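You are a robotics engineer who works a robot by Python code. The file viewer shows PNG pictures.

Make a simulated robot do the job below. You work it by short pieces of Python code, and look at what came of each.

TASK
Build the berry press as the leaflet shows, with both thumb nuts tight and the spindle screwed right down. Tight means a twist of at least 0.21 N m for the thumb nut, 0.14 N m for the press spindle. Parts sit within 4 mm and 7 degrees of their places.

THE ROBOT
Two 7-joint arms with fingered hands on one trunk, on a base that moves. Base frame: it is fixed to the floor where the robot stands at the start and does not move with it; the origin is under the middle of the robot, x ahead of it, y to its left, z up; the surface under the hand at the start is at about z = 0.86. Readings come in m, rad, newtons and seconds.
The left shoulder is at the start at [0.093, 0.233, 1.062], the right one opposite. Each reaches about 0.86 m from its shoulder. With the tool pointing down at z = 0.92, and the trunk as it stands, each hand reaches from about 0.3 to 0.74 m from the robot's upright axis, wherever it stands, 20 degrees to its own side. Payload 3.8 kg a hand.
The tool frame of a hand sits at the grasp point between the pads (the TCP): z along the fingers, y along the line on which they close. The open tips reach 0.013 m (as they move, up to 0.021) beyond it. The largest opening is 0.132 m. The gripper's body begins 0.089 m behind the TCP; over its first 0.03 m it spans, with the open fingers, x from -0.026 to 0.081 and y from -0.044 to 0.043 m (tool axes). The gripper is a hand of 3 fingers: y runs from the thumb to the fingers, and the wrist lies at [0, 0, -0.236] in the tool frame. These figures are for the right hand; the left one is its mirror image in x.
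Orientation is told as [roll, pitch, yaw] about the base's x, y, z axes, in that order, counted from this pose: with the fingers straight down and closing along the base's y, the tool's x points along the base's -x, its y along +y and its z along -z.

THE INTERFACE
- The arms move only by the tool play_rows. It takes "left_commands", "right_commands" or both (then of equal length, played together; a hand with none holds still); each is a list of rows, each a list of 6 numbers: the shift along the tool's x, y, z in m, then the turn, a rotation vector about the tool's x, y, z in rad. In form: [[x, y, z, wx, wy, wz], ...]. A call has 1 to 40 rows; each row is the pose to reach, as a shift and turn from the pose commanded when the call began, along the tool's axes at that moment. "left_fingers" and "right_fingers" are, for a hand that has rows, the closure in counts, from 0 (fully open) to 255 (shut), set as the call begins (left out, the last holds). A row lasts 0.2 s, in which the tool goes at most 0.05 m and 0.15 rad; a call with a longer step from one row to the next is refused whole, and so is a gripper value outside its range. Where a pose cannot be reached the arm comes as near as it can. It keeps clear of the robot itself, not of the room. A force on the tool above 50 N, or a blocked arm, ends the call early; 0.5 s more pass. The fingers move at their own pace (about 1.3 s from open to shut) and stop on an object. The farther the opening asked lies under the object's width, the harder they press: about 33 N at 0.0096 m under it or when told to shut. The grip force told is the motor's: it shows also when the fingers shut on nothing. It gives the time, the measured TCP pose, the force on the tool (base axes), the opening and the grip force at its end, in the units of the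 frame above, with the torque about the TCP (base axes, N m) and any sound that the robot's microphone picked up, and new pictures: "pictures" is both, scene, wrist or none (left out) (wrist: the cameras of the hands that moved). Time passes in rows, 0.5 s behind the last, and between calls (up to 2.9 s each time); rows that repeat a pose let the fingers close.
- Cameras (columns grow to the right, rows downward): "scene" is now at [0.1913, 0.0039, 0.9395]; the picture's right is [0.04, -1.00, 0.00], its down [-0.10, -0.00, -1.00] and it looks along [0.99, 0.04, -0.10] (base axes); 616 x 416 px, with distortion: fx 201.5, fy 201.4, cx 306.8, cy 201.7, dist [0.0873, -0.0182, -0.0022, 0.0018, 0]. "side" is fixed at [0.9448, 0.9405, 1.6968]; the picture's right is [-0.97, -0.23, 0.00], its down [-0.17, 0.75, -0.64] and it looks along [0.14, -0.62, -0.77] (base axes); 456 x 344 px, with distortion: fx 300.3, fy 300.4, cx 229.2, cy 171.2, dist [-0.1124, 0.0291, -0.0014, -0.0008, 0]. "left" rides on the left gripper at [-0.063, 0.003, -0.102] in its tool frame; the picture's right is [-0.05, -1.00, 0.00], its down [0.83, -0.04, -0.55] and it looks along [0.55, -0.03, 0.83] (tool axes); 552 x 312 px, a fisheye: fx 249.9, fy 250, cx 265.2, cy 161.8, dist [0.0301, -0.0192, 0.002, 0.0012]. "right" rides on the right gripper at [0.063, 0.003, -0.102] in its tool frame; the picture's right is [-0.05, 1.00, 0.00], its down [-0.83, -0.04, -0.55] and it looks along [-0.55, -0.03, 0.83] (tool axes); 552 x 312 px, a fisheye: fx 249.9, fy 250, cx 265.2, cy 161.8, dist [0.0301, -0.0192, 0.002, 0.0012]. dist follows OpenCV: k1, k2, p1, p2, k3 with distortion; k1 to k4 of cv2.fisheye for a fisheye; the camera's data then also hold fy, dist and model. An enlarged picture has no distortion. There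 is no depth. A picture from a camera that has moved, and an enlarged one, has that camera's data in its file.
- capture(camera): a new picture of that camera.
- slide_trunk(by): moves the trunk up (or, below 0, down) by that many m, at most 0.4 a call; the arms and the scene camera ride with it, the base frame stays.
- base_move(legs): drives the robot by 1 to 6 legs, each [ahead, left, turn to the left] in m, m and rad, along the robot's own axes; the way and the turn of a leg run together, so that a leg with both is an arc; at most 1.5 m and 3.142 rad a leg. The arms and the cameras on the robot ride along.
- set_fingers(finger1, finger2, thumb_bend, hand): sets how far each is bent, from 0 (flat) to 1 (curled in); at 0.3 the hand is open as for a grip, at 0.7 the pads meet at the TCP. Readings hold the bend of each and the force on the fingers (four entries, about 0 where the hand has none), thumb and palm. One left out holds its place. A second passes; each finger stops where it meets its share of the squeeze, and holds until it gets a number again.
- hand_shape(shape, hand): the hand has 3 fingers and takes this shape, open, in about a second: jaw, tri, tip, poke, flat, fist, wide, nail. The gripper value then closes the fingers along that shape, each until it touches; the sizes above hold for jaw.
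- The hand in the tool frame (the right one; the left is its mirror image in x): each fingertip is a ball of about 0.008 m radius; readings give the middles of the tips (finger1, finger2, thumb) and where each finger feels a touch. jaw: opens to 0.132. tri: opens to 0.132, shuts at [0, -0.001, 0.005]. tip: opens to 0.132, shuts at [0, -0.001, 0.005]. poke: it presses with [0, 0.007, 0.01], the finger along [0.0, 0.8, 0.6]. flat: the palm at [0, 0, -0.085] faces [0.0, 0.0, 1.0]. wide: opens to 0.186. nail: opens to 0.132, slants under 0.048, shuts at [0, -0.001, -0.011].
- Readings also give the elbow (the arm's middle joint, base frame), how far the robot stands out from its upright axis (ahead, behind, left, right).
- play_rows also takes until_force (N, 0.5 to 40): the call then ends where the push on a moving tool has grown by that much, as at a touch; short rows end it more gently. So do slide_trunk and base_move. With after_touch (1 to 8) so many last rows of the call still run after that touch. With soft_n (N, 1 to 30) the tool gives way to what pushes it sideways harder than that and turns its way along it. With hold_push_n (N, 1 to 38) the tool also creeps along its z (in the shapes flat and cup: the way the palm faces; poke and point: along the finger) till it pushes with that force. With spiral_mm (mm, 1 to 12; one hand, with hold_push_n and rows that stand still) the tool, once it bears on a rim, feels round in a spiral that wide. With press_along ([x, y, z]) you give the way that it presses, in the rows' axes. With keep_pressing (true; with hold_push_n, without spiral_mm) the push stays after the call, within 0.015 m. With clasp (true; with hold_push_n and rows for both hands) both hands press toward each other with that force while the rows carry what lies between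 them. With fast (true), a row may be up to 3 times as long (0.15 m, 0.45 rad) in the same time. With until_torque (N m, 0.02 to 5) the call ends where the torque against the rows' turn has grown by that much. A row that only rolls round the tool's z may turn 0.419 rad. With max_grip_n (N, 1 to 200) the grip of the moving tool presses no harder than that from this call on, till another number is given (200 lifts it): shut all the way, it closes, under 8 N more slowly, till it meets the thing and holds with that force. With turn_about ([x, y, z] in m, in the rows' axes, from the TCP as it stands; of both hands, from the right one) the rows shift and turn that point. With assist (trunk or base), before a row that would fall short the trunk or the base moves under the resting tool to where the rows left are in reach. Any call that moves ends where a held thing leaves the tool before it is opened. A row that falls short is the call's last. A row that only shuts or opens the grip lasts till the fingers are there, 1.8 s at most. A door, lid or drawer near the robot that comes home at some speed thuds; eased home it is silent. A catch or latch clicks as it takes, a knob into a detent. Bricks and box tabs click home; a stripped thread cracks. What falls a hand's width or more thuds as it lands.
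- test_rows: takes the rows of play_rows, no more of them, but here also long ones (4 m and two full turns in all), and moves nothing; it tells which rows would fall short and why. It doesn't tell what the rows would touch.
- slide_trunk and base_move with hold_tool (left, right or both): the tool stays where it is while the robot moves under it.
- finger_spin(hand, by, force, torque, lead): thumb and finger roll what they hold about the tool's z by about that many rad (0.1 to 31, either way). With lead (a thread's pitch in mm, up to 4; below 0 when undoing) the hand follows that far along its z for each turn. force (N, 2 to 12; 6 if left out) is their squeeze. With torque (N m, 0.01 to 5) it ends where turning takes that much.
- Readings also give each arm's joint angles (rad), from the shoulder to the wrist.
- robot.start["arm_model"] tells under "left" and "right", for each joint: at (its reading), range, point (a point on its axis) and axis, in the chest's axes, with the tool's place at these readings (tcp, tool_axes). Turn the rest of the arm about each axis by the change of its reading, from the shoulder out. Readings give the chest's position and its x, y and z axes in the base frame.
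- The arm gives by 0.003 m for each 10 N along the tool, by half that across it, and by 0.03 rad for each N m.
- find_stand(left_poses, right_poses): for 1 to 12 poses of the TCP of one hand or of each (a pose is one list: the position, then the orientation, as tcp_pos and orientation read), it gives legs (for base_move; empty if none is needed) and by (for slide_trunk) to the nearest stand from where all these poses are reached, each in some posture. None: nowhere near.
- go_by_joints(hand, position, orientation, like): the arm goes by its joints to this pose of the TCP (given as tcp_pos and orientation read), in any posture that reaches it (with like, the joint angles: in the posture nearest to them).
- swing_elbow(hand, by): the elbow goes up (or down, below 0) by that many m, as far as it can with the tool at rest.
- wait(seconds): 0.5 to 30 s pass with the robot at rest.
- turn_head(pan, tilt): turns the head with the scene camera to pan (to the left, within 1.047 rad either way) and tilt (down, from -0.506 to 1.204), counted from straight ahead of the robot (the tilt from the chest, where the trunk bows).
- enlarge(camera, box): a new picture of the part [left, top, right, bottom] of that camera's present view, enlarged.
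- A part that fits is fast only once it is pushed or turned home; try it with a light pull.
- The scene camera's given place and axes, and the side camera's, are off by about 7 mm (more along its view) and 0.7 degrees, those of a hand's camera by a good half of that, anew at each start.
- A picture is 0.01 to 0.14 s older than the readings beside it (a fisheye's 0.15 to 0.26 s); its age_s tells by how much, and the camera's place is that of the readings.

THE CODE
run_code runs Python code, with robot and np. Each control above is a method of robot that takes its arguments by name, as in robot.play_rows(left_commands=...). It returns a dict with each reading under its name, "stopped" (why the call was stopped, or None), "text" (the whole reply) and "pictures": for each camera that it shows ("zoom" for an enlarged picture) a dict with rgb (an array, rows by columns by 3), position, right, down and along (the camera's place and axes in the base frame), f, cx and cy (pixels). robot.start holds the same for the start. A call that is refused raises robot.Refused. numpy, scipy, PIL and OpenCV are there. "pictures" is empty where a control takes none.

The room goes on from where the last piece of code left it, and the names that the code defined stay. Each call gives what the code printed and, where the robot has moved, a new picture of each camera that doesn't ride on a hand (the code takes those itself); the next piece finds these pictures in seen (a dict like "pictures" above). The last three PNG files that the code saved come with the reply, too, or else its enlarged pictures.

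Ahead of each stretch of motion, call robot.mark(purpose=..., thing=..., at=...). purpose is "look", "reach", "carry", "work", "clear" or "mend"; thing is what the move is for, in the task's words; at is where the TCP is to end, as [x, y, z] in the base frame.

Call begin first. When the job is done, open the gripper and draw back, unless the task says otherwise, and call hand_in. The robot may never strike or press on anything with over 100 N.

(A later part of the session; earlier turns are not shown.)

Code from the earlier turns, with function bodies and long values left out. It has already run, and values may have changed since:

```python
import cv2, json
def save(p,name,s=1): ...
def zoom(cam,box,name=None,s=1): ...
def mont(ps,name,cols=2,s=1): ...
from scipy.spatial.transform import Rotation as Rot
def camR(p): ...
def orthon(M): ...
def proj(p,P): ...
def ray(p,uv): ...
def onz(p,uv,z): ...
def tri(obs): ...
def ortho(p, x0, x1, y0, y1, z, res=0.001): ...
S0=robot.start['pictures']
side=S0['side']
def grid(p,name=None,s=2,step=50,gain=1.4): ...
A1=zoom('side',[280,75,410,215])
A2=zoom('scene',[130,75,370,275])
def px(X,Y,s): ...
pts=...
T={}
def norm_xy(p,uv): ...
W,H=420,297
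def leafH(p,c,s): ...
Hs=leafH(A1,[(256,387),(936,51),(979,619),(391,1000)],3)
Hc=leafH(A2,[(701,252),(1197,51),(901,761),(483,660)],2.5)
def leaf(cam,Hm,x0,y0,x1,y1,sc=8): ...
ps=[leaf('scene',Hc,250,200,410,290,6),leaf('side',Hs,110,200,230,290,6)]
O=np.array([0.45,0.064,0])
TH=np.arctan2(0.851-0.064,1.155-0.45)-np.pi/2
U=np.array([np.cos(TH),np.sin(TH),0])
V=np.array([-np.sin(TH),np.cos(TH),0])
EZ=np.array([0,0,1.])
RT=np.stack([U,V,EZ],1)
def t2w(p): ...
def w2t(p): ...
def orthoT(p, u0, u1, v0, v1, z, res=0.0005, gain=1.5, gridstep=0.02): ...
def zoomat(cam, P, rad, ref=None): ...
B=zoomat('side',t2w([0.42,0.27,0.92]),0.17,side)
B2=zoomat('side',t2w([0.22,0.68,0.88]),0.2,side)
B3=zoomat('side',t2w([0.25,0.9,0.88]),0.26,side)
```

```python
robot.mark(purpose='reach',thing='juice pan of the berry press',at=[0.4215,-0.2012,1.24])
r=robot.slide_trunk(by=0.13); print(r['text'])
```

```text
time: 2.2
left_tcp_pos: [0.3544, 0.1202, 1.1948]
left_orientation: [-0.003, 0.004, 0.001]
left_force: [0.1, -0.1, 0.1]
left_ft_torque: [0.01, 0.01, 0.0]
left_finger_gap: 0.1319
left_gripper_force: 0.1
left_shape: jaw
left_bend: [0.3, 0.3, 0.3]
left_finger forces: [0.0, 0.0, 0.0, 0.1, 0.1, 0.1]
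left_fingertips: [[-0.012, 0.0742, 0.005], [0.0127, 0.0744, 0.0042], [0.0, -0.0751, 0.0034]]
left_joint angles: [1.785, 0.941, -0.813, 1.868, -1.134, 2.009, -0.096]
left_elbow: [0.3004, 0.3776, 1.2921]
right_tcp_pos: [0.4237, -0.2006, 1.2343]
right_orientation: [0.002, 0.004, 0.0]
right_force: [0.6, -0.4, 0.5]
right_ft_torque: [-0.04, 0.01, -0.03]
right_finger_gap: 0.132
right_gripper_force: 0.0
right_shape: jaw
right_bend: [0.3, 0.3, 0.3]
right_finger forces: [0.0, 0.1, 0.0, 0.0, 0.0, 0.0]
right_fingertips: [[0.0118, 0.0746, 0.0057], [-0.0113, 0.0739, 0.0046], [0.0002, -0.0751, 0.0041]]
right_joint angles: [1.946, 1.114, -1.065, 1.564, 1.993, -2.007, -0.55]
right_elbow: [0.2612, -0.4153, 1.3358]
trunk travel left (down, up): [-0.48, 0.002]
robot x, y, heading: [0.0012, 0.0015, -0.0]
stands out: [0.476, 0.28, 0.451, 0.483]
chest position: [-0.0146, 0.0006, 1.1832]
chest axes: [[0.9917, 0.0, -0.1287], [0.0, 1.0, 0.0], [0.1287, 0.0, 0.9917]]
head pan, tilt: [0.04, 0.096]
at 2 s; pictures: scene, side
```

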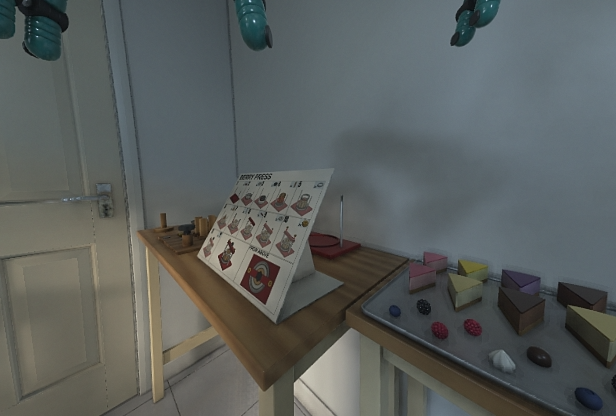

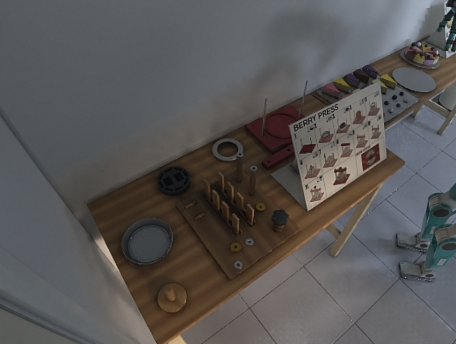

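```python
S1=seen; ST=r
print({a:b for a,b in S1['scene'].items() if a!='rgb'})
AM=robot.start['arm_model']
def fk_chest(h,q):
    m=AM[h]; R=np.eye(3); t=np.zeros(3); pts=[]; axs=[]
    for i in range(7):
        p=np.array(m['point'][i]); a=np.array(m['axis'][i]); a=a/np.linalg.norm(a)
        pts.append(R@p+t); axs.append(R@a)
        Ri=Rot.from_rotvec(a*(q[i]-m['at'][i])).as_matrix()
        t=t+R@(p-Ri@p); R=R@Ri
    return R@np.array(m['tcp'])+t, R@orthon(np.array(m['tool_axes']).T), np.array(pts), np.array(axs)
def chest_of(s): return np.array(s['chest position']), orthon(np.array(s['chest axes']).T)
def fk(h,q,ch):
    p,R,pts,axs=fk_chest(h,q); c,C=ch
    return c+C@p, C@R, c+pts@C.T, axs@C.T
R0=np.diag([-1.,1,-1])
def ori2R(o): return Rot.from_euler('xyz',o).as_matrix()@R0
def R2ori(R): return Rot.from_matrix(R@R0).as_euler('xyz')
for h in ('left','right'):
    p,R,pts,_=fk(h,ST[h+'_joint angles'],chest_of(ST)); print(p,R2ori(R),pts[3],pts[1],pts[5])
print(robot.test_rows(right_commands=[[-0.1,0,0.2,0,0,0],[-0.25,0,0.3,0,0,0],[-0.15,-0.1,0.3,0,0,1.0]])['text'])
C1=zoom('scene',[130,150,370,330]); grid(C1,'a.png',2.5)
```

```text
{'position': array([0.2095, 0.0039, 1.1053]), 'right': array([ 0.0393, -0.9992, -0.0001]), 'down': array([-0.0968, -0.0037, -0.9953]), 'along': array([ 0.9945,  0.0392, -0.0969]), 'f': 201.5, 'cx': 306.8, 'cy': 201.7, 'fy': 201.4, 'dist': array([ 0.0873, -0.0182, -0.0022,  0.0018,  0.    ]), 'model': 'radial', 'age_s': 0.036}
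[0.355  0.1206 1.1943] [-0.0019  0.0062  0.003 ] [0.3028 0.381  1.2929] [0.0281 0.2362 1.2015] [0.3564 0.121  1.4307]
[ 0.4254 -0.1996  1.2358] [ 0.0016  0.0059 -0.0006] [ 0.2646 -0.4111  1.336 ] [ 0.0275 -0.2341  1.2046] [ 0.4268 -0.1999  1.4721]
right hand would fall short: row 2, 3 (row 2: the arm is stretched; short by 0.028 m and 0.0 rad; another posture of the arm reaches the last pose; with assist the robot looks for a place from which the rows are in reach)
right fingertips at the last pose, as now bent (base frame): [[0.628, -0.25, 0.934], [0.641, -0.271, 0.934], [0.509, -0.341, 0.935]]
at 2 s; pictures: scene, side, a.png
```

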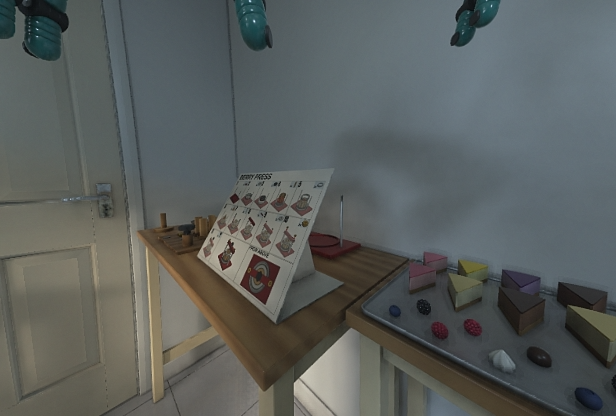

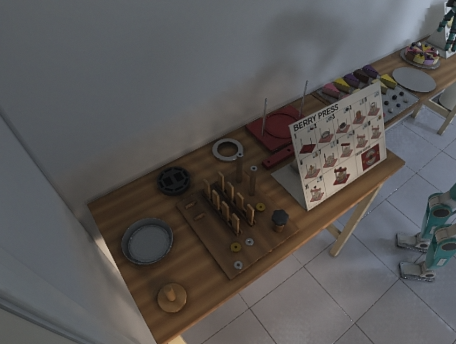

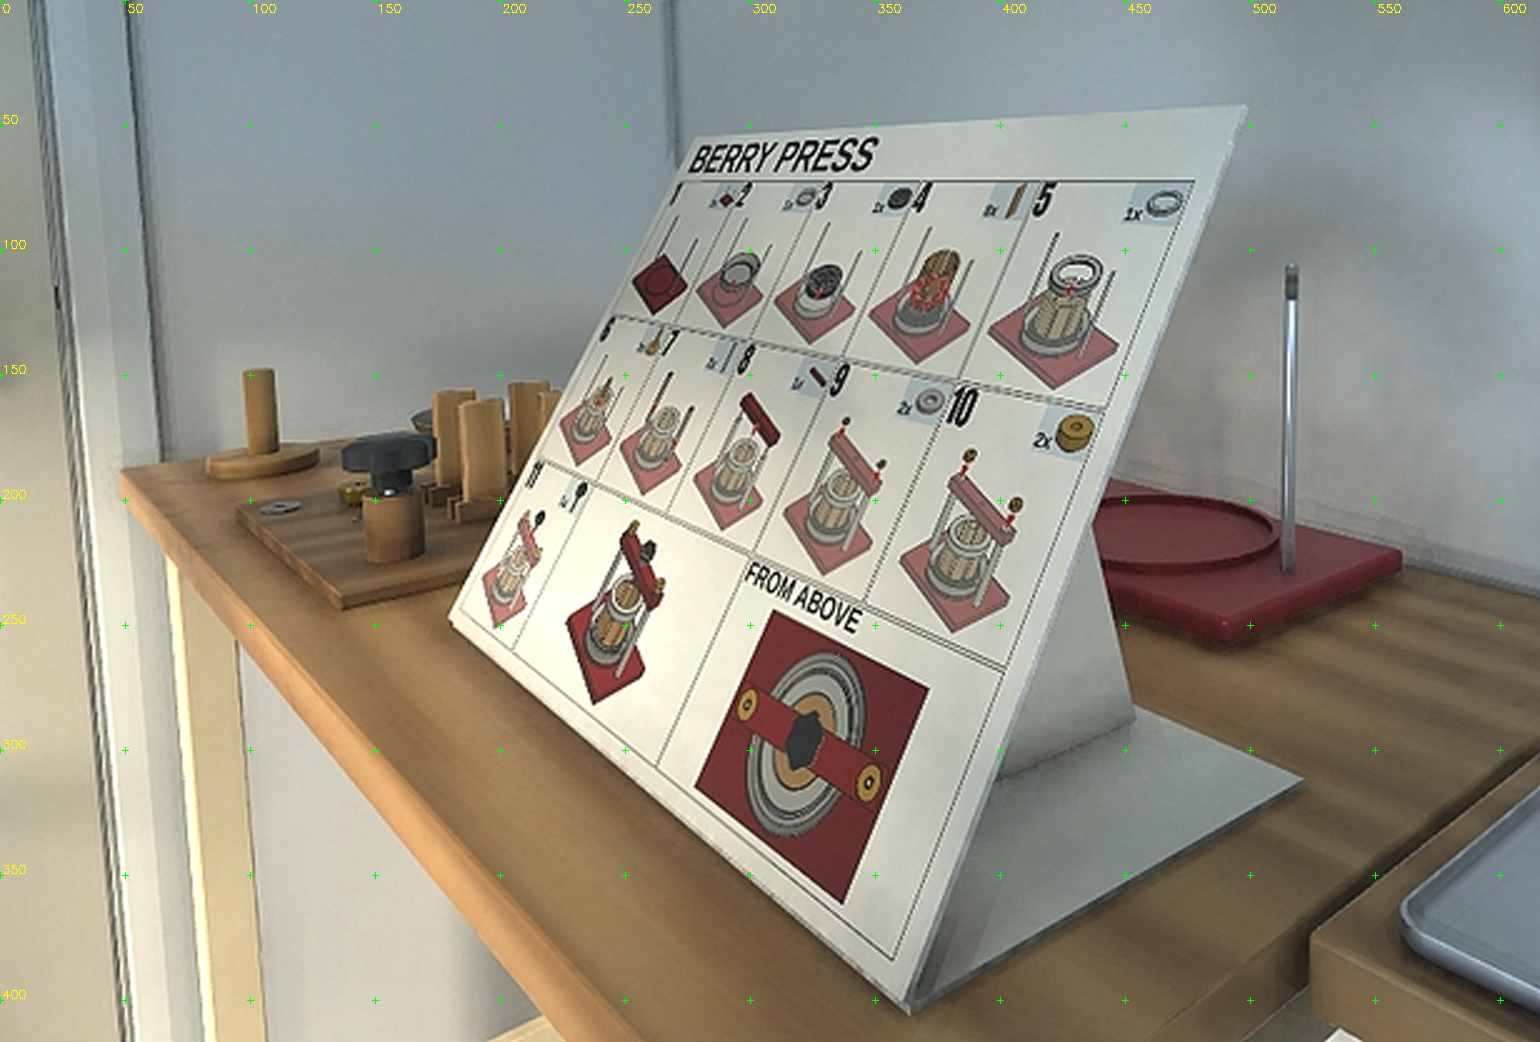

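```python
s0=S0['scene']; s1=S1['scene']
for k,(a,b) in dict(handle_tip=((61,158),(15,202)),plate_top=((103,146),(103,184)),plate_bot=((106,181),(106,217))).items():
    X,e=tri([(s0,a),(s1,b)]); print(k,w2t(X),e)
print('floor door',w2t(onz(s0,[[20,405],[80,383],[138,362]],0.0)))
print('floor wall',w2t(onz(s0,[[170,347],[230,320],[250,321],[330,395]],0.0)))
L=robot.capture(camera='left')['pictures']['left']; Rr=robot.capture(camera='right')['pictures']['right']
mont([grid(L,s=2,gain=1.8),grid(Rr,s=2,gain=1.8)],'a.png',1)
D=zoom('scene',[0,130,160,260]); grid(D,'b.png',1.5)
```

```text
handle_tip [-0.2227  0.7158  1.0254] [np.float64(0.04099014273039645), np.float64(0.04099014273039645)]
plate_top [-0.0866  1.0869  1.0901] [np.float64(3.410737159723849e-05), np.float64(3.410737159710875e-05)]
plate_bot [-0.0868  1.134   0.9385] [np.float64(0.0006869282214982273), np.float64(0.0006869282214982673)]
floor door [[-0.3889  1.2289  0.    ]
 [-0.2168  1.1911  0.    ]
 [-0.0203  1.1354  0.    ]]
floor wall [[0.1135 1.1248 0.    ]
 [0.4402 1.0873 0.    ]
 [0.5267 0.9778 0.    ]
 [0.5297 0.3034 0.    ]]
at 2 s; pictures: a.png, b.png
```

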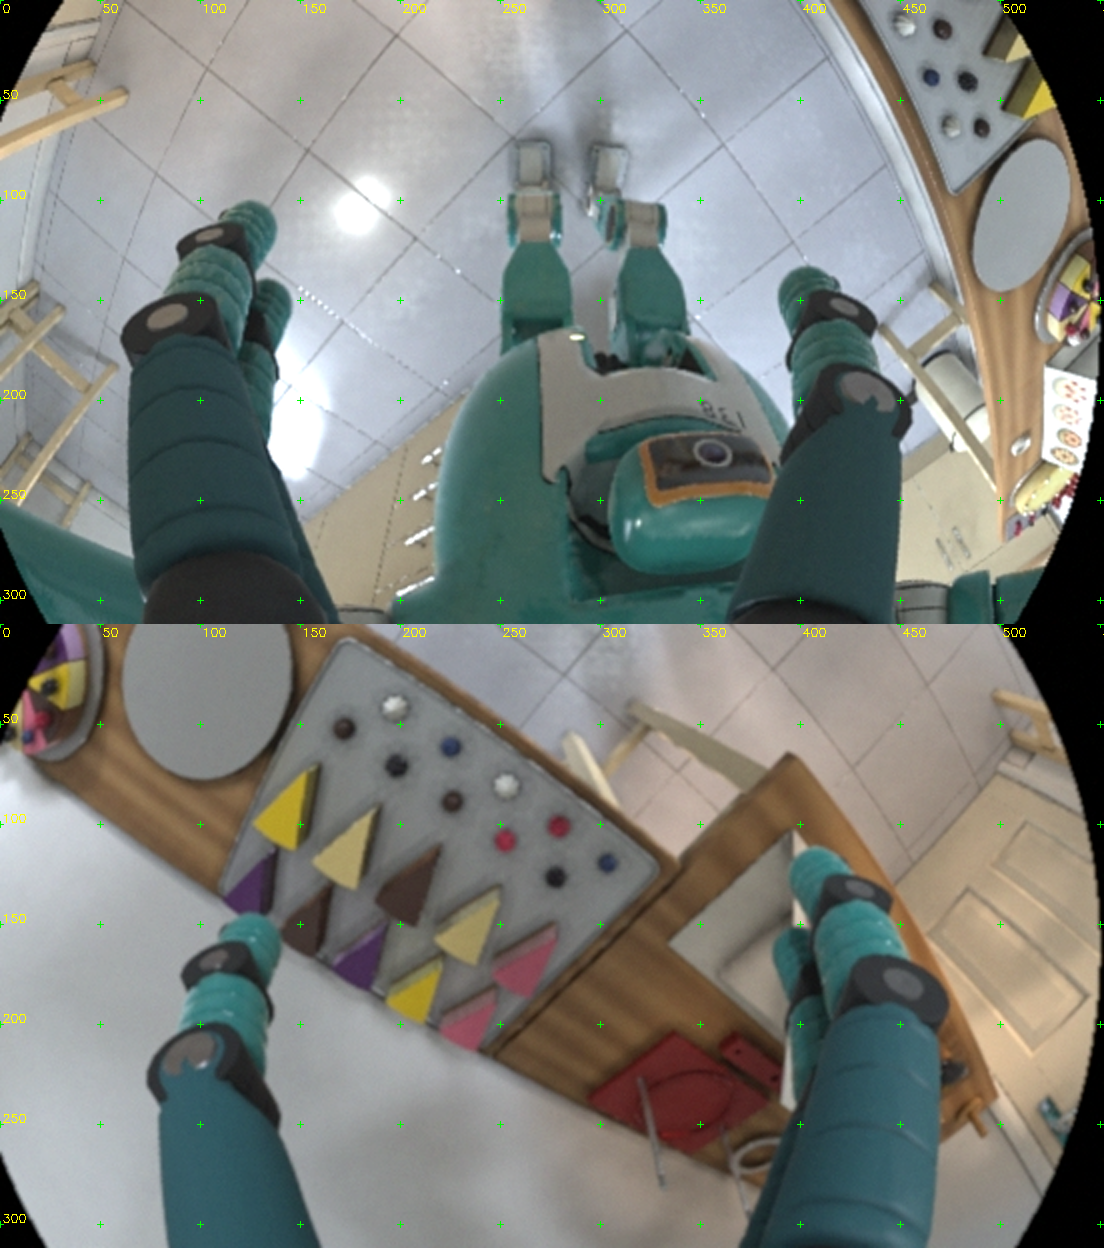

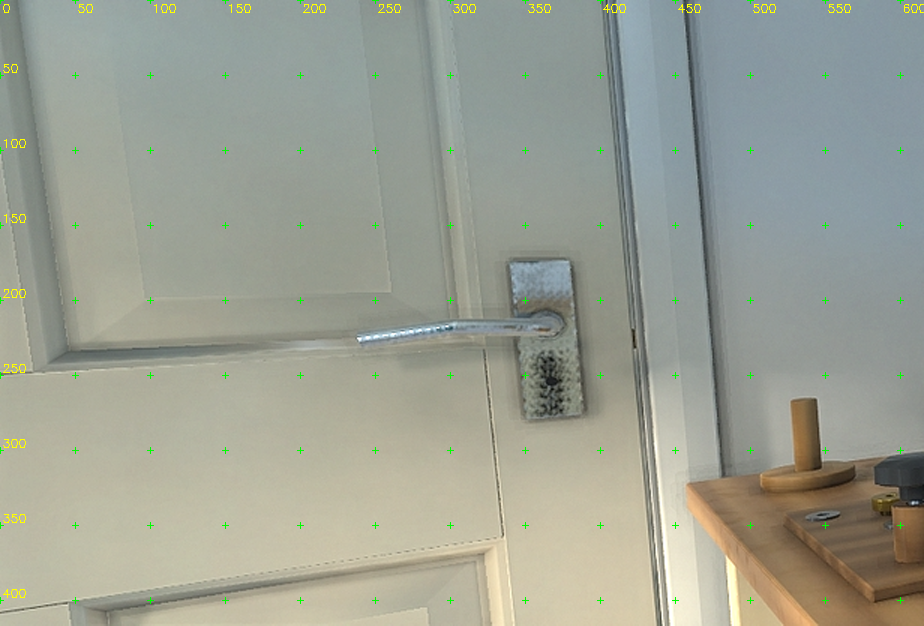

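```python
def Rz(a): return Rot.from_rotvec([0,0,a]).as_matrix()
def Rt(yaw_deg): # tool down, yaw in the table frame (0: y along +V, tool x along -U) -> world
    return Rz(TH+np.radians(yaw_deg))@R0
def rel(p0,Ra,p,Rb):
    return list(Ra.T@(np.asarray(p)-p0))+list(Rot.from_matrix(Ra.T@Rb).as_rotvec())
def pose(s,h): return np.array(s[h+'_tcp_pos']),ori2R(s[h+'_orientation'])
def test_stand(cu,cv,th,seq,h='right'):
    c=t2w([cu,cv,0]); Rb=Rz(TH+np.radians(th)); p0,Ra=pose(ST,h)
    rows=[rel(p0,Ra,Rb.T@(t2w(p)-c),Rb.T@Rt(y)) for p,y in seq]
    return robot.test_rows(**{h+'_commands':rows})['text'].split('\n')[0]
st=(-0.20,0.64,35)
for n,p,y in [('pan',[0.26,0.948,0.895],45),('plunger',[0.068,0.97,0.93],45),('disc',[0.42,0.75,0.875],0),('hoop',[0.43,0.535,0.87],45),('st1',[0.143,0.648,0.93],0),('st2',[0.143,0.705,0.93],0),('st8',[0.3,0.705,0.93],0),
   ('press',[0.415,0.279,0.90],0),('pressfar',[0.461,0.279,0.95],-90),('pressfar',[0.461,0.279,0.95],90),('rodR',[0.415,0.179,1.2],0),('rodL',[0.415,0.379,1.2],0),('sleeve',[0.225,0.582,0.98],0),('knob',[0.07,0.595,0.935],0),('wash',[0.045,0.767,0.875],0),('wash',[0.085,0.697,0.875],0),('nut',[0.16,0.59,0.88],0),('nut',[0.09,0.742,0.88],0),('bar',[0.294,0.35,0.87],90)]:
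    print(n,test_stand(*st,[([p[0],p[1],max(p[2],1.1)],y),(p,y)]))
```

```text
pan every row is in reach
plunger right hand would fall short: row 1, 2 (row 1: the arm would meet the other arm; short by 0.044 m and 0.017 rad; another posture of the arm reaches the last pose; with assist the robot looks for a place from which the rows are in reach)
disc every row is in reach
hoop every row is in reach
st1 every row is in reach
st2 every row is in reach
st8 every row is in reach
press every row is in reach
pressfar every row is in reach
pressfar every row is in reach
rodR right hand would fall short: row 1, 2 (row 1: joint 1, 6 at its end (1 is at the shoulder); short by 0.229 m and 0.262 rad; another posture of the arm reaches the last pose; with assist the robot looks for a place from which the rows are in reach)
rodL every row is in reach
sleeve every row is in reach
knob right hand would fall short: row 1, 2 (row 1: joint 4 at its end (1 is at the shoulder); short by 0.028 m and 0.07 rad; the last pose is in reach with the trunk moved by -0.35 m; with assist the robot looks for a place from which the rows are in reach)
wash every row is in reach
wash every row is in reach
nut every row is in reach
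nut every row is in reach
bar every row is in reach
at 2 s; pictures: scene, side
```

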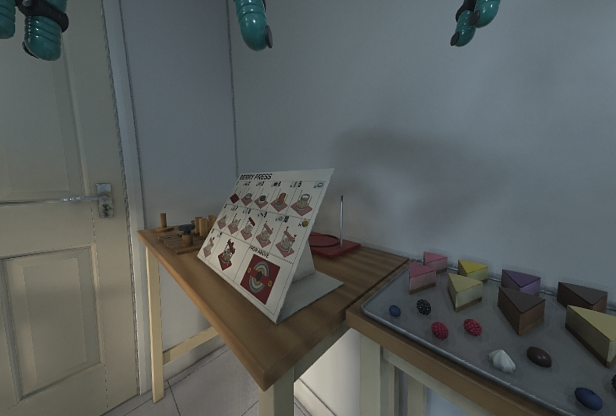

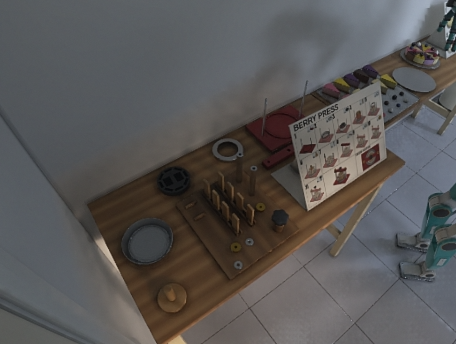

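```python
from scipy.optimize import least_squares
LIM={h:np.array(AM[h]['range']) for h in ('left','right')}
CH0=chest_of(ST)
def chest_at(cu,cv,th):
    Rb=Rz(TH+np.radians(th)); return t2w([cu,cv,0])+Rb@(CH0[0]-np.array([0.0012,0.0015,0])), Rb@CH0[1]
def jac(h,q,ch):
    p,R,pts,axs=fk(h,q,ch); return p,R,pts,axs,np.vstack([np.cross(axs,p-pts).T,axs.T])
def ik_local(h,q,ch,p,R,it=60,lim=True):
    q=np.array(q,float)
    for i in range(it):
        pp,RR,pts,axs,J=jac(h,q,ch)
        e=np.r_[p-pp,Rot.from_matrix(R@RR.T).as_rotvec()]
        if np.linalg.norm(e)<1e-4: break
        Wt=np.diag([1,1,1,.3,.3,.3]); Jw=Wt@J; ew=Wt@e
        dq=Jw.T@np.linalg.solve(Jw@Jw.T+1e-4*np.eye(6),ew)
        dq*=min(1,0.2/np.abs(dq).max()); q=q+dq
        if lim: q=np.clip(q,LIM[h][:,0],LIM[h][:,1])
    return q,np.linalg.norm(e)
def selfmotion(h,q,ch,p,R,n=40,step=0.08):
    q,e=ik_local(h,q,ch,p,R,200,False); out=[q]
    if e>1e-3: return []
    for sg in (1,-1):
        qq=q.copy(); prev=None
        for i in range(n):
            J=jac(h,qq,ch)[4]; nv=np.linalg.svd(J)[2][-1]
            if prev is None: nv=nv*np.sign(nv[0])*sg
            elif nv@prev<0: nv=-nv
            prev=nv; qq,e=ik_local(h,qq+step*nv,ch,p,R,10,False)
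            out.append(qq) if sg>0 else out.insert(0,qq)
    return out
LEAF=np.array([[0.21+0.008*(v-0.26)/0.21,v,1.134] for v in np.linspace(0.05,0.473,44)]+[[0.215-0.15*s,0.473,1.134-0.261*s] for s in np.linspace(0,1,20)])
LEAFW=t2w(LEAF)
def segd(a,b,P):
    d=b-a; t=np.clip((P-a)@d/(d@d),0,1); return np.linalg.norm(P-a-t[:,None]*d,axis=1).min()
def leafclear(h,q,ch):
    p,R,pts,_=fk(h,q,ch); return min(segd(pts[1],pts[3],LEAFW),segd(pts[3],pts[5],LEAFW),segd(pts[5],p,LEAFW))
def report(stand,p,R,h='right',q0=None):
    ch=chest_at(*stand); q0=ST[h+'_joint angles'] if q0 is None else q0
    qs=[q for q in selfmotion(h,q0,ch,t2w(p),R) if (q[:6]>LIM[h][:6,0]).all() and (q[:6]<LIM[h][:6,1]).all()]
    if not qs: return 'none'
    cl=[leafclear(h,q,ch) for q in qs]; ez=[fk(h,q,ch)[2][3][2] for q in qs]; k=int(np.argmax(cl))
    return 'elbow z %.3f..%.3f best clear %.3f (ez %.3f) q=%s'%(min(ez),max(ez),cl[k],ez[k],np.round(qs[k],2))
for stand in [(-0.20,0.64,35),(-0.19,0.66,20),(-0.18,0.62,10),(-0.18,0.55,0)]:
    print(stand,w2t(fk('right',ST['right_joint angles'],chest_at(*stand))[2][1]))
    for n,p,y in [('pan',[0.26,0.948,0.895],45),('disc',[0.42,0.77,0.875],0),('press',[0.415,0.279,0.895],0),('stave',[0.461,0.279,0.95],0),('rodR',[0.415,0.179,1.19],0),('rodRlow',[0.415,0.179,1.0],0),('bar',[0.294,0.35,0.87],0)]:
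        print('  ',n,report(stand,p,Rt(y)))
```

```text
(-0.2, 0.64, 35) [-0.0434  0.4621  1.2046]
   pan elbow z 1.046..1.278 best clear 0.226 (ez 1.278) q=[ 2.07  0.18 -2.5   0.95  2.81 -0.97 -1.19]
   disc elbow z 1.018..1.276 best clear 0.156 (ez 1.276) q=[ 1.94  0.63 -2.53  1.07  2.65 -0.9  -0.73]
   press elbow z 1.077..1.283 best clear 0.103 (ez 1.283) q=[ 2.02  1.88 -2.53  1.47  2.   -1.   -1.26]
   stave elbow z 1.078..1.296 best clear 0.141 (ez 1.296) q=[ 2.07  1.77 -2.53  1.25  2.13 -1.14 -1.38]
   rodR elbow z 1.301..1.388 best clear 0.215 (ez 1.356) q=[ 0.12  2.18 -0.35  0.81  2.25 -1.75 -1.72]
   rodRlow elbow z 1.177..1.354 best clear 0.179 (ez 1.354) q=[-0.37  2.28 -0.62  1.19  2.83 -1.07 -1.89]
   bar elbow z 1.246..1.382 best clear 0.063 (ez 1.382) q=[-0.58  2.53 -0.43  2.03  2.82 -0.31 -1.52]
(-0.19, 0.66, 20) [-0.0848  0.4476  1.2046]
   pan elbow z 1.106..1.221 best clear 0.237 (ez 1.221) q=[ 2.01 -0.13 -2.46  0.56  2.84 -1.17 -1.3 ]
   disc elbow z 1.079..1.224 best clear 0.156 (ez 1.091) q=[ 1.4  -0.15  0.79  0.66 -0.59 -1.72 -1.19]
   press elbow z 1.031..1.297 best clear 0.111 (ez 1.297) q=[ 1.93  1.4  -2.55  1.28  2.35 -0.91 -1.43]
   stave elbow z 1.084..1.297 best clear 0.141 (ez 1.297) q=[ 1.92  1.3  -2.51  1.01  2.47 -1.11 -1.55]
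   rodR elbow z 1.304..1.360 best clear 0.215 (ez 1.343) q=[ 2.17  1.48 -2.12  0.61  2.01 -1.81 -1.76]
   rodRlow elbow z 1.129..1.312 best clear 0.152 (ez 1.312) q=[ 2.06  1.55 -2.52  1.03  2.31 -1.25 -1.68]
   bar elbow z 1.003..1.307 best clear 0.058 (ez 1.003) q=[ 0.23  0.96  0.16  1.9   1.04 -1.98 -0.95]
(-0.18, 0.62, 10) [-0.1132  0.3926  1.2046]
   pan none
   disc none
   press elbow z 1.031..1.298 best clear 0.112 (ez 1.298) q=[ 1.94  1.05 -2.55  1.2   2.5  -0.9  -1.42]
   stave elbow z 1.087..1.291 best clear 0.136 (ez 1.291) q=[ 1.93  0.95 -2.55  0.89  2.64 -1.13 -1.55]
   rodR elbow z 1.306..1.364 best clear 0.215 (ez 1.339) q=[ 2.05  1.22 -1.88  0.57  2.   -1.83 -1.66]
   rodRlow elbow z 1.131..1.323 best clear 0.158 (ez 1.323) q=[ 2.04  1.23 -2.53  1.01  2.47 -1.2  -1.64]
   bar elbow z 0.996..1.331 best clear 0.060 (ez 0.996) q=[ 0.56  0.83 -0.16  1.83  0.97 -2.01 -0.89]
(-0.18, 0.55, 0) [-0.1537  0.3144  1.2046]
   pan none
   disc none
   press elbow z 1.040..1.278 best clear 0.098 (ez 1.278) q=[ 1.94  0.64 -2.55  0.98  2.7  -0.97 -1.42]
   stave elbow z 1.143..1.239 best clear 0.096 (ez 1.239) q=[ 1.85  0.52 -2.55  0.5   2.8  -1.3  -1.54]
   rodR none
   rodRlow elbow z 1.133..1.316 best clear 0.154 (ez 1.316) q=[ 2.03  0.85 -2.53  0.88  2.65 -1.21 -1.59]
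   bar elbow z 0.999..1.340 best clear 0.061 (ez 0.999) q=[ 0.85  0.58 -0.44  1.66  0.88 -2.   -0.84]
at 2 s; pictures: none, as the robot has not moved
```

```python
for q in ([0,0,0,0.3,0,0,0],[0.0,0.1,0,0.5,0,0,0],[-0.2,0.1,0,0.7,0,0,0],[-0.2,0.1,-0.2,0.7,-1.3,0,0],[-0.2,0.2,-0.2,0.7,-1.3,0.3,0]):
    p,R,pts,_=fk('left',q,CH0); print(q,p,R2ori(R),'el',pts[3],'wr',pts[5])
p0,Ra=pose(ST,'left')
for tgt,yaw in (([0.15,0.31,0.46],0),([0.12,0.31,0.44],0.0),([0.15,0.31,0.46],-1.0),([0.15,0.31,0.46],1.0)):
    Rg=Rz(yaw)@R0
    print(tgt,yaw,robot.test_rows(left_commands=[rel(p0,Ra,[0.33,0.28,0.95],Rz(yaw/2)@R0),rel(p0,Ra,[0.25,0.31,0.62],Rg),rel(p0,Ra,tgt,Rg)])['text'].split('\n')[0])
    q=np.array(ST['left_joint angles'])
    for a,b in ((p0,np.array([0.33,0.28,0.95])),(np.array([0.33,0.28,0.95]),np.array([0.25,0.31,0.62])),(np.array([0.25,0.31,0.62]),np.array(tgt))):
        for s in np.linspace(0,1,10): q,e=ik_local('left',q,CH0,a+(b-a)*s,Rg)
    print(q,e,fk('left',q,CH0)[2][3])
```

```text
[0, 0, 0, 0.3, 0, 0, 0] [0.0549 0.2434 0.3259] [ 0.171  -0.0002 -1.5709] el [-0.0068  0.2435  0.8571] wr [0.0147 0.2435 0.5588]
[0.0, 0.1, 0, 0.5, 0, 0, 0] [0.1597 0.3238 0.3528] [ 0.3704  0.099  -1.5838] el [-0.0066  0.2757  0.8587] wr [0.0739 0.3032 0.572 ]
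[-0.2, 0.1, 0, 0.7, 0, 0, 0] [0.0949 0.3344 0.364 ] [ 0.3783  0.1079 -1.5449] el [-0.0734  0.2755  0.8682] wr [0.0082 0.3086 0.5824]
[-0.2, 0.1, -0.2, 0.7, -1.3, 0, 0] [0.09   0.2647 0.3587] [ 0.0574  0.3621 -3.0321] el [-0.0738  0.2696  0.8677] wr [0.0055 0.2691 0.5794]
[-0.2, 0.2, -0.2, 0.7, -1.3, 0.3, 0] [0.0874 0.2694 0.3707] [ 0.2558  0.3634 -3.0996] el [-0.0743  0.3015  0.8722] wr [0.0037 0.3258 0.5845]
[0.15, 0.31, 0.46] 0 every row is in reach
[ 0.2436  0.8169 -1.3059  1.4236 -2.6754  0.7003 -0.4841] 9.134196974017874e-06 [0.0584 0.4556 0.941 ]
[0.12, 0.31, 0.44] 0.0 every row is in reach
[ 0.1896  0.7753 -1.3115  1.3547 -2.7509  0.6459 -0.4515] 1.2082782273651845e-05 [0.0412 0.4466 0.9305]
[0.15, 0.31, 0.46] -1.0 every row is in reach
[ 0.2437  0.8169 -1.3059  1.4235 -2.6753  0.7002 -1.4841] 9.140146514161982e-06 [0.0584 0.4556 0.941 ]
[0.15, 0.31, 0.46] 1.0 every row is in reach
[ 0.3556  0.835  -1.4911  1.425  -2.6857  0.65    0.6782] 9.598995357778648e-06 [0.0873 0.4566 0.9493]
at 2 s; pictures: scene, side
```

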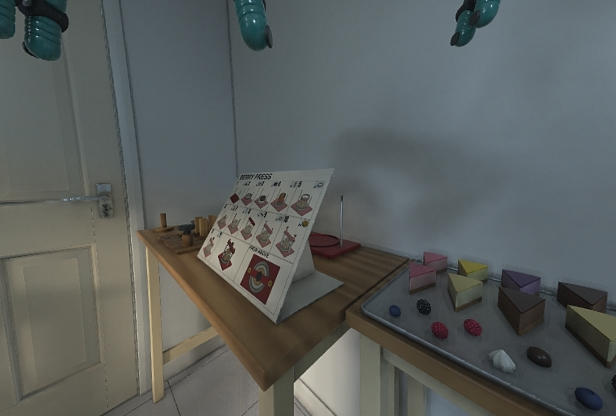

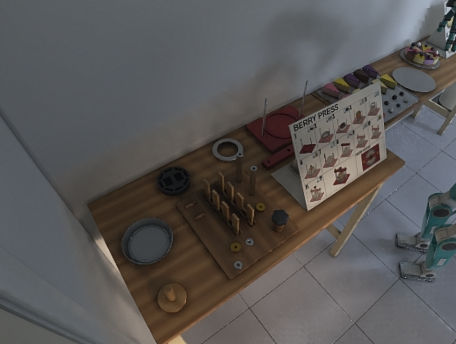

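```python
qa=np.array(ST['left_joint angles'])
for qb in ([-0.1,0.12,-0.3,0.6,-0.9,0.2,0.0],[-0.25,0.15,-0.2,0.8,-0.6,0.0,0.0]):
    qb=np.array(qb)
    for s in np.linspace(0,1,9):
        p,R,pts,_=fk('left',qa+(qb-qa)*s,CH0); print(round(s,2),'tcp',p,'tab',w2t(p),'el',pts[3])
    print(R2ori(R))
```

```text
0.0 tcp [0.355  0.1206 1.1943] tab [-0.1085 -0.0212  1.1943] el [0.3028 0.381  1.2929]
0.12 tcp [0.3792 0.0573 1.1435] tab [-0.0483 -0.0522  1.1435] el [0.3206 0.3744 1.2181]
0.25 tcp [0.4164 0.0092 1.0968] tab [ 0.0115 -0.0633  1.0968] el [0.3182 0.3688 1.1381]
0.38 tcp [ 0.468  -0.0135  1.0359] tab [ 0.0651 -0.0456  1.0359] el [0.2948 0.3626 1.0591]
0.5 tcp [ 0.5189 -0.0039  0.9413] tab [ 0.0966 -0.0046  0.9413] el [0.2513 0.3542 0.9873]
0.62 tcp [0.5385 0.0371 0.8047] tab [0.0839 0.0391 0.8047] el [0.1908 0.3421 0.9281]
0.75 tcp [0.4919 0.0997 0.6379] tab [0.0074 0.0545 0.6379] el [0.1178 0.3251 0.886 ]
0.88 tcp [0.3546 0.1652 0.4749] tab [-0.1386  0.0117  0.4749] el [0.0383 0.3024 0.8636]
1.0 tcp [0.1279 0.211  0.363 ] tab [-0.338  -0.1054  0.363 ] el [-0.0415  0.2738  0.8618]
[ 0.3816  0.3031 -2.7422]
0.0 tcp [0.355  0.1206 1.1943] tab [-0.1085 -0.0212  1.1943] el [0.3028 0.381  1.2929]
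0.12 tcp [0.3672 0.0525 1.1444] tab [-0.054  -0.0638  1.1444] el [0.3195 0.3772 1.2133]
0.25 tcp [0.3971 0.0013 1.1098] tab [ 0.0025 -0.082   1.1098] el [0.3136 0.3747 1.1289]
0.38 tcp [ 0.4527 -0.0189  1.0658] tab [ 0.0573 -0.06    1.0658] el [0.2842 0.3713 1.0468]
0.5 tcp [0.5177 0.002  0.9833] tab [ 0.0918 -0.001   0.9833] el [0.2329 0.3653 0.9739]
0.62 tcp [0.5528 0.0637 0.8461] tab [0.0768 0.0684 0.8461] el [0.1635 0.3547 0.9166]
0.75 tcp [0.5103 0.1519 0.6667] tab [-0.0138  0.1057  0.6667] el [0.0818 0.3383 0.8794]
0.88 tcp [0.3571 0.2398 0.4885] tab [-0.1865  0.0689  0.4885] el [-0.0054  0.3151  0.8651]
1.0 tcp [0.0973 0.2948 0.3733] tab [-0.4167 -0.0635  0.3733] el [-0.0905  0.2849  0.874 ]
[ 0.2944  0.2945 -2.3136]
at 2 s; pictures: none, as the robot has not moved
```

```python
from scipy.spatial.transform import Slerp
def upd(r):
    global ST
    ST=r; return r
def brief(r,h='right'):
    p,R=pose(r,h); o=R2ori(Rz(-TH)@R)
    print('t=%.1f'%r['time'],'stop:',r['stopped'],'| tcpT',w2t(p),'oriT(deg)',np.degrees(o).round(1),'F',np.round(np.array(r[h+'_force'])@RT,1),'Tq',np.round(np.array(r[h+'_ft_torque'])@RT,2),'gap',r[h+'_finger_gap'],'grip',r[h+'_gripper_force'],'elbT',w2t(r[h+'_elbow']).round(3),'q',np.round(r[h+'_joint angles'],2))
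    known=('time','left_','right_','trunk travel','robot x','stands out','chest ','head pan')
    for l in r['text'].split('\n'):
        if not l.startswith(known) or 'sound' in l: print('   >',l)
def path(p0,Ra,wps,vmax=0.045,wmax=0.14,blend=0.04,ease=True,vend=None):
    # dense polyline with rounded corners, sampled with gentle start and end
    P=[np.asarray(p0,float)]+[np.asarray(w[0],float) for w in wps]; Rs=[Ra]+[w[1] for w in wps]
    seg=[max(np.linalg.norm(P[i+1]-P[i])/vmax,Rot.from_matrix(Rs[i].T@Rs[i+1]).magnitude()/wmax,1e-6) for i in range(len(P)-1)]
    S=np.r_[0,np.cumsum(seg)]; sl=Slerp(S,Rot.from_matrix(np.array(Rs))); P=np.array(P)
    def pos(s):
        q=np.array([np.interp(s,S,P[:,k]) for k in range(3)])
        for i in range(1,len(P)-1):
            va=(P[i]-P[i-1])/seg[i-1]; vb=(P[i+1]-P[i])/seg[i]
            b=min(blend/max(np.linalg.norm(va),np.linalg.norm(vb),1e-6),seg[i-1]/2,seg[i]/2)
            if abs(s-S[i])<b: q=q+(vb-va)*(b-abs(s-S[i]))**2/(4*b)
        return q
    Tt=S[-1]
    if ease:
        n=max(2,int(np.ceil(Tt+1.3)))
        while True:
            w=np.ones(n); w[0]=0.55; w[-1]=0.35
            if n>3: w[-2]=0.75
            if Tt/w.sum()<=1.0: break
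            n+=1
    else: n=max(1,int(np.ceil(Tt))); w=np.ones(n)
    ss=np.minimum(np.cumsum(w)/w.sum()*Tt,Tt)
    return [(pos(s),sl(s).as_matrix()) for s in ss]
def rows_of(h,wps,**k):
    p0,Ra=pose(ST,h); return [[float(x) for x in rel(p0,Ra,p,R)] for p,R in path(p0,Ra,wps,**k)]
def drive_to(cu,cv,th):
    x,y,hd=ST['robot x, y, heading']; tgt=t2w([cu,cv,0]); dth=TH+np.radians(th)-hd
    d=Rz(-hd-dth/2)@(tgt-np.array([x,y,0])); k=1 if abs(dth)<1e-6 else (dth/2)/np.sin(dth/2)
    return [float(d[0]*k),float(d[1]*k),float(dth)]
rows=rows_of('left',[([0.31,0.27,0.98],R0),([0.21,0.31,0.62],R0),([0.08,0.30,0.362],R0)],blend=0.15)
print(len(rows),robot.test_rows(left_commands=rows)['text'].split('\n')[0])
robot.mark(purpose='clear',thing='left arm, to pass the door',at=[0.08,0.30,0.362])
r=upd(robot.play_rows(left_commands=rows,left_fingers=150)); brief(r,'left'); print(r['stands out'],r['left_elbow'],r['left_tcp_pos'],r['chest position'])
if r['stopped'] is None and r['stands out'][2]<0.43:
    leg=drive_to(-0.28,0.64,27); print(leg)
    robot.mark(purpose='reach',thing='juice pan',at=list(t2w([0.19,0.65,1.234])))
    r=upd(robot.base_move(legs=[leg])); brief(r); x,y,hd=r['robot x, y, heading']; print(w2t([x,y,0]),np.degrees(hd-TH),r['chest position'])
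```

```text
23 every row is in reach
t=7.1 stop: None | tcpT [-0.4335 -0.0694  0.3624] oriT(deg) [-0.3 -0.1 42. ] F [-1.   0.6 -0.1] Tq [-0.02 -0.02  0.02] gap 0.0544 grip 0.1 elbT [-0.514 -0.047  0.886] q [ 0.18  0.51 -1.39  0.85 -2.77  0.38 -0.45]
   > left joints allow a turn about the tool's z of: [2.967, -4.538]
[0.472, 0.28, 0.438, 0.483] [0.0358, 0.3722, 0.8865] [0.0808, 0.3015, 0.3624] [-0.0157, -0.0002, 1.1821]
at 7 s; pictures: scene, side
```

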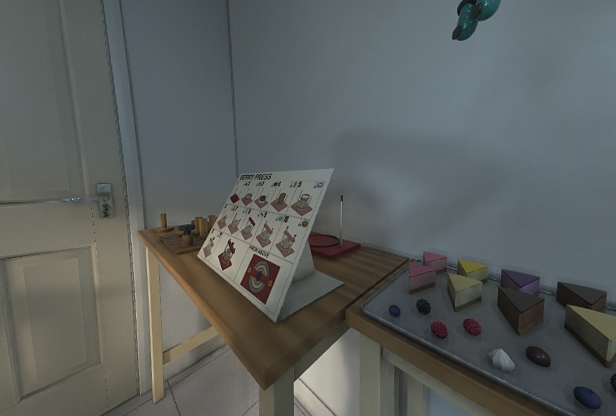

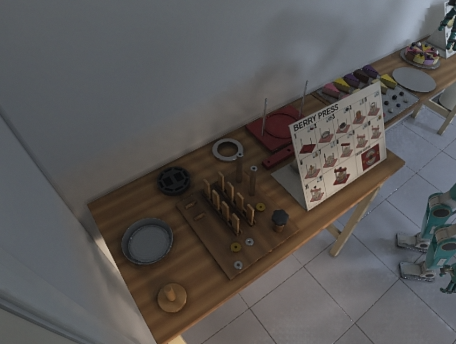

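```python
r=upd(robot.swing_elbow(hand='left',by=-0.018)); brief(r,'left'); print(r['stands out'],r['left_elbow'])
if r['stands out'][2]<0.42:
    leg=drive_to(-0.28,0.64,27); print(leg)
    robot.mark(purpose='reach',thing='juice pan',at=list(t2w([0.19,0.65,1.234])))
    r=upd(robot.base_move(legs=[leg])); brief(r); x,y,hd=r['robot x, y, heading']; print(w2t([x,y,0]),np.degrees(hd-TH),r['chest position'])
```

```text
t=8.7 stop: None | tcpT [-0.4335 -0.0694  0.3626] oriT(deg) [-0.2 -0.1 42. ] F [ 0.6  0.5 -0.3] Tq [-0.01 -0.01 -0.02] gap 0.0544 grip 0.1 elbT [-0.543 -0.121  0.872] q [-0.06  0.35 -0.63  0.84 -2.8   0.5  -1.2 ]
[0.472, 0.28, 0.408, 0.483] [-0.0352, 0.3366, 0.8722]
[0.5695200600932123, 0.8084663460937758, -0.2592547165361033]
t=16.1 stop: None | tcpT [0.1791 0.6604 1.2394] oriT(deg) [ 0.1 -0.1 27.2] F [0.3 0.3 0.2] Tq [ 0.01 -0.   -0.02] gap 0.132 grip 0.0 elbT [0.132 0.401 1.337] q [ 1.95  1.12 -1.06  1.57  2.   -2.01 -0.55]
[-0.2854  0.6449  0.    ] 27.18648152103016 [0.6498, 0.7397, 1.1822]
at 16 s; pictures: scene, side
```

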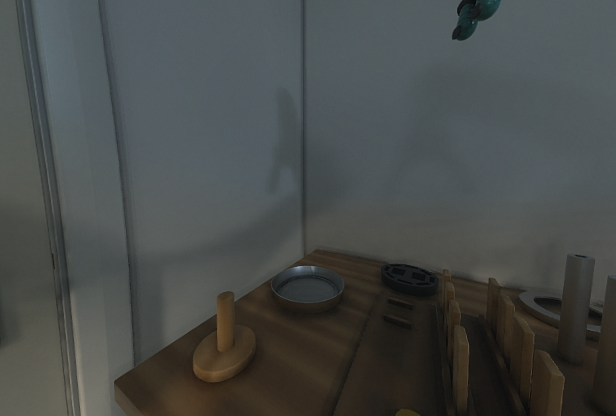

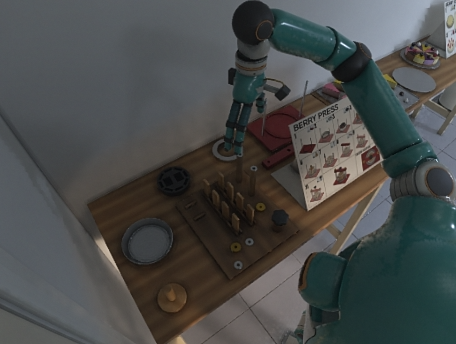

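```python
def cap(cam): return robot.capture(camera=cam)['pictures'][cam]
sd=cap('side'); sc=cap('scene'); rc=cap('right')
za=zoom('side',[215,0,440,170]); zb=zoom('side',[205,60,300,165]); zc=zoom('side',[270,190,456,344])
p,R,pts,_=fk('right',ST['right_joint angles'],chest_of(ST))
def draw(p,P,col=(255,0,255),s=1,im=None,sz=9):
    im=np.ascontiguousarray(p['rgb']).copy() if im is None else im
    for uv in proj(p,P):
        if np.all(np.abs(uv)<1e4): cv2.drawMarker(im,(int(round((uv[0]+.5)*s-.5)),int(round((uv[1]+.5)*s-.5))),col,cv2.MARKER_CROSS,sz,1)
    return im
def tipsW(s,h='right'):
    p,R=pose(s,h); return p+np.array(s[h+'_fingertips'])@R.T
g=grid(za,s=2)['rgb']; draw(za,np.vstack([pts,tipsW(ST)]),s=2,im=g)
for k in (1,3,5): print(k,'m per displayed px',np.dot(pts[k]-za['position'],za['along'])/za['f']/2)
g2=grid(zb,s=2)['rgb']; draw(zb,np.vstack([pts,tipsW(ST),rc['position']]),s=2,im=g2); print(np.dot(p+[0,0,.1]-zb['position'],zb['along'])/zb['f']/2)
mont([{'rgb':g},{'rgb':g2}],'a.png',2)
mont([grid(zc,s=2),grid(rc,s=2,gain=1.6)],'b.png',2)
```

```text
1 m per displayed px 0.0005414021442468849
3 m per displayed px 0.0006021735184295704
5 m per displayed px 0.000443433743201308
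0.00030980110330755794
at 16 s; pictures: a.png
```

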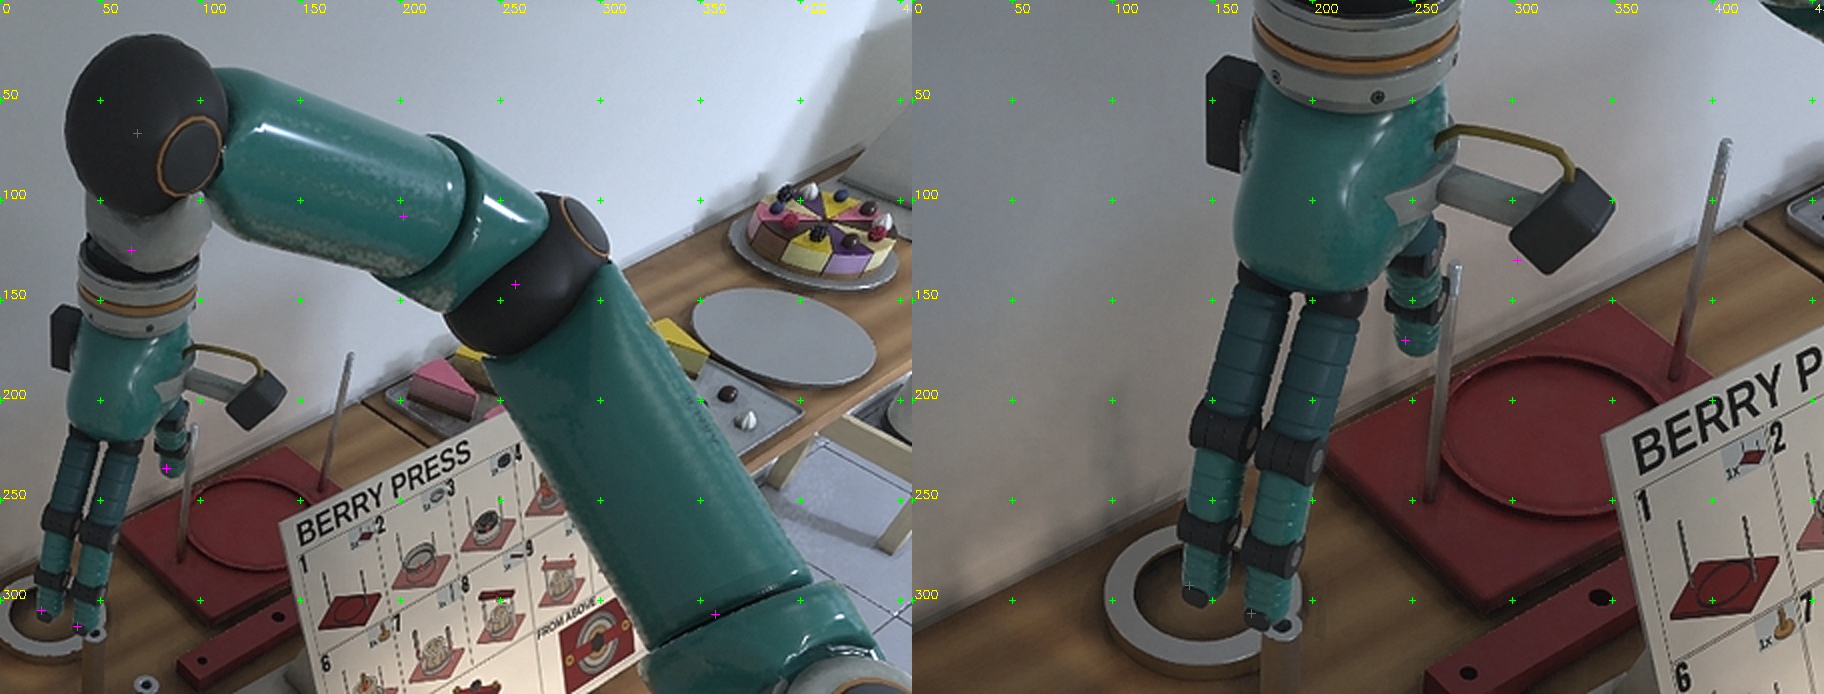

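```python
save(grid(zc,s=1.5),'a.png'); save(grid(rc,s=2.5,gain=1.6),'b.png')
VIEWS={}
VIEWS['h1']=dict(st=ST,pic=rc)
print({a:b for a,b in sc.items() if a!='rgb'})
```

```text
{'position': array([0.8681, 0.6879, 1.105 ]), 'right': array([-0.2128, -0.9771,  0.0007]), 'down': array([-0.0936,  0.0197, -0.9954]), 'along': array([ 0.9726, -0.2119, -0.0956]), 'f': 201.5, 'cx': 306.8, 'cy': 201.7, 'fy': 201.4, 'dist': array([ 0.0873, -0.0182, -0.0022,  0.0018,  0.    ]), 'model': 'radial', 'age_s': 0.025}
at 16 s; pictures: a.png, b.png
```

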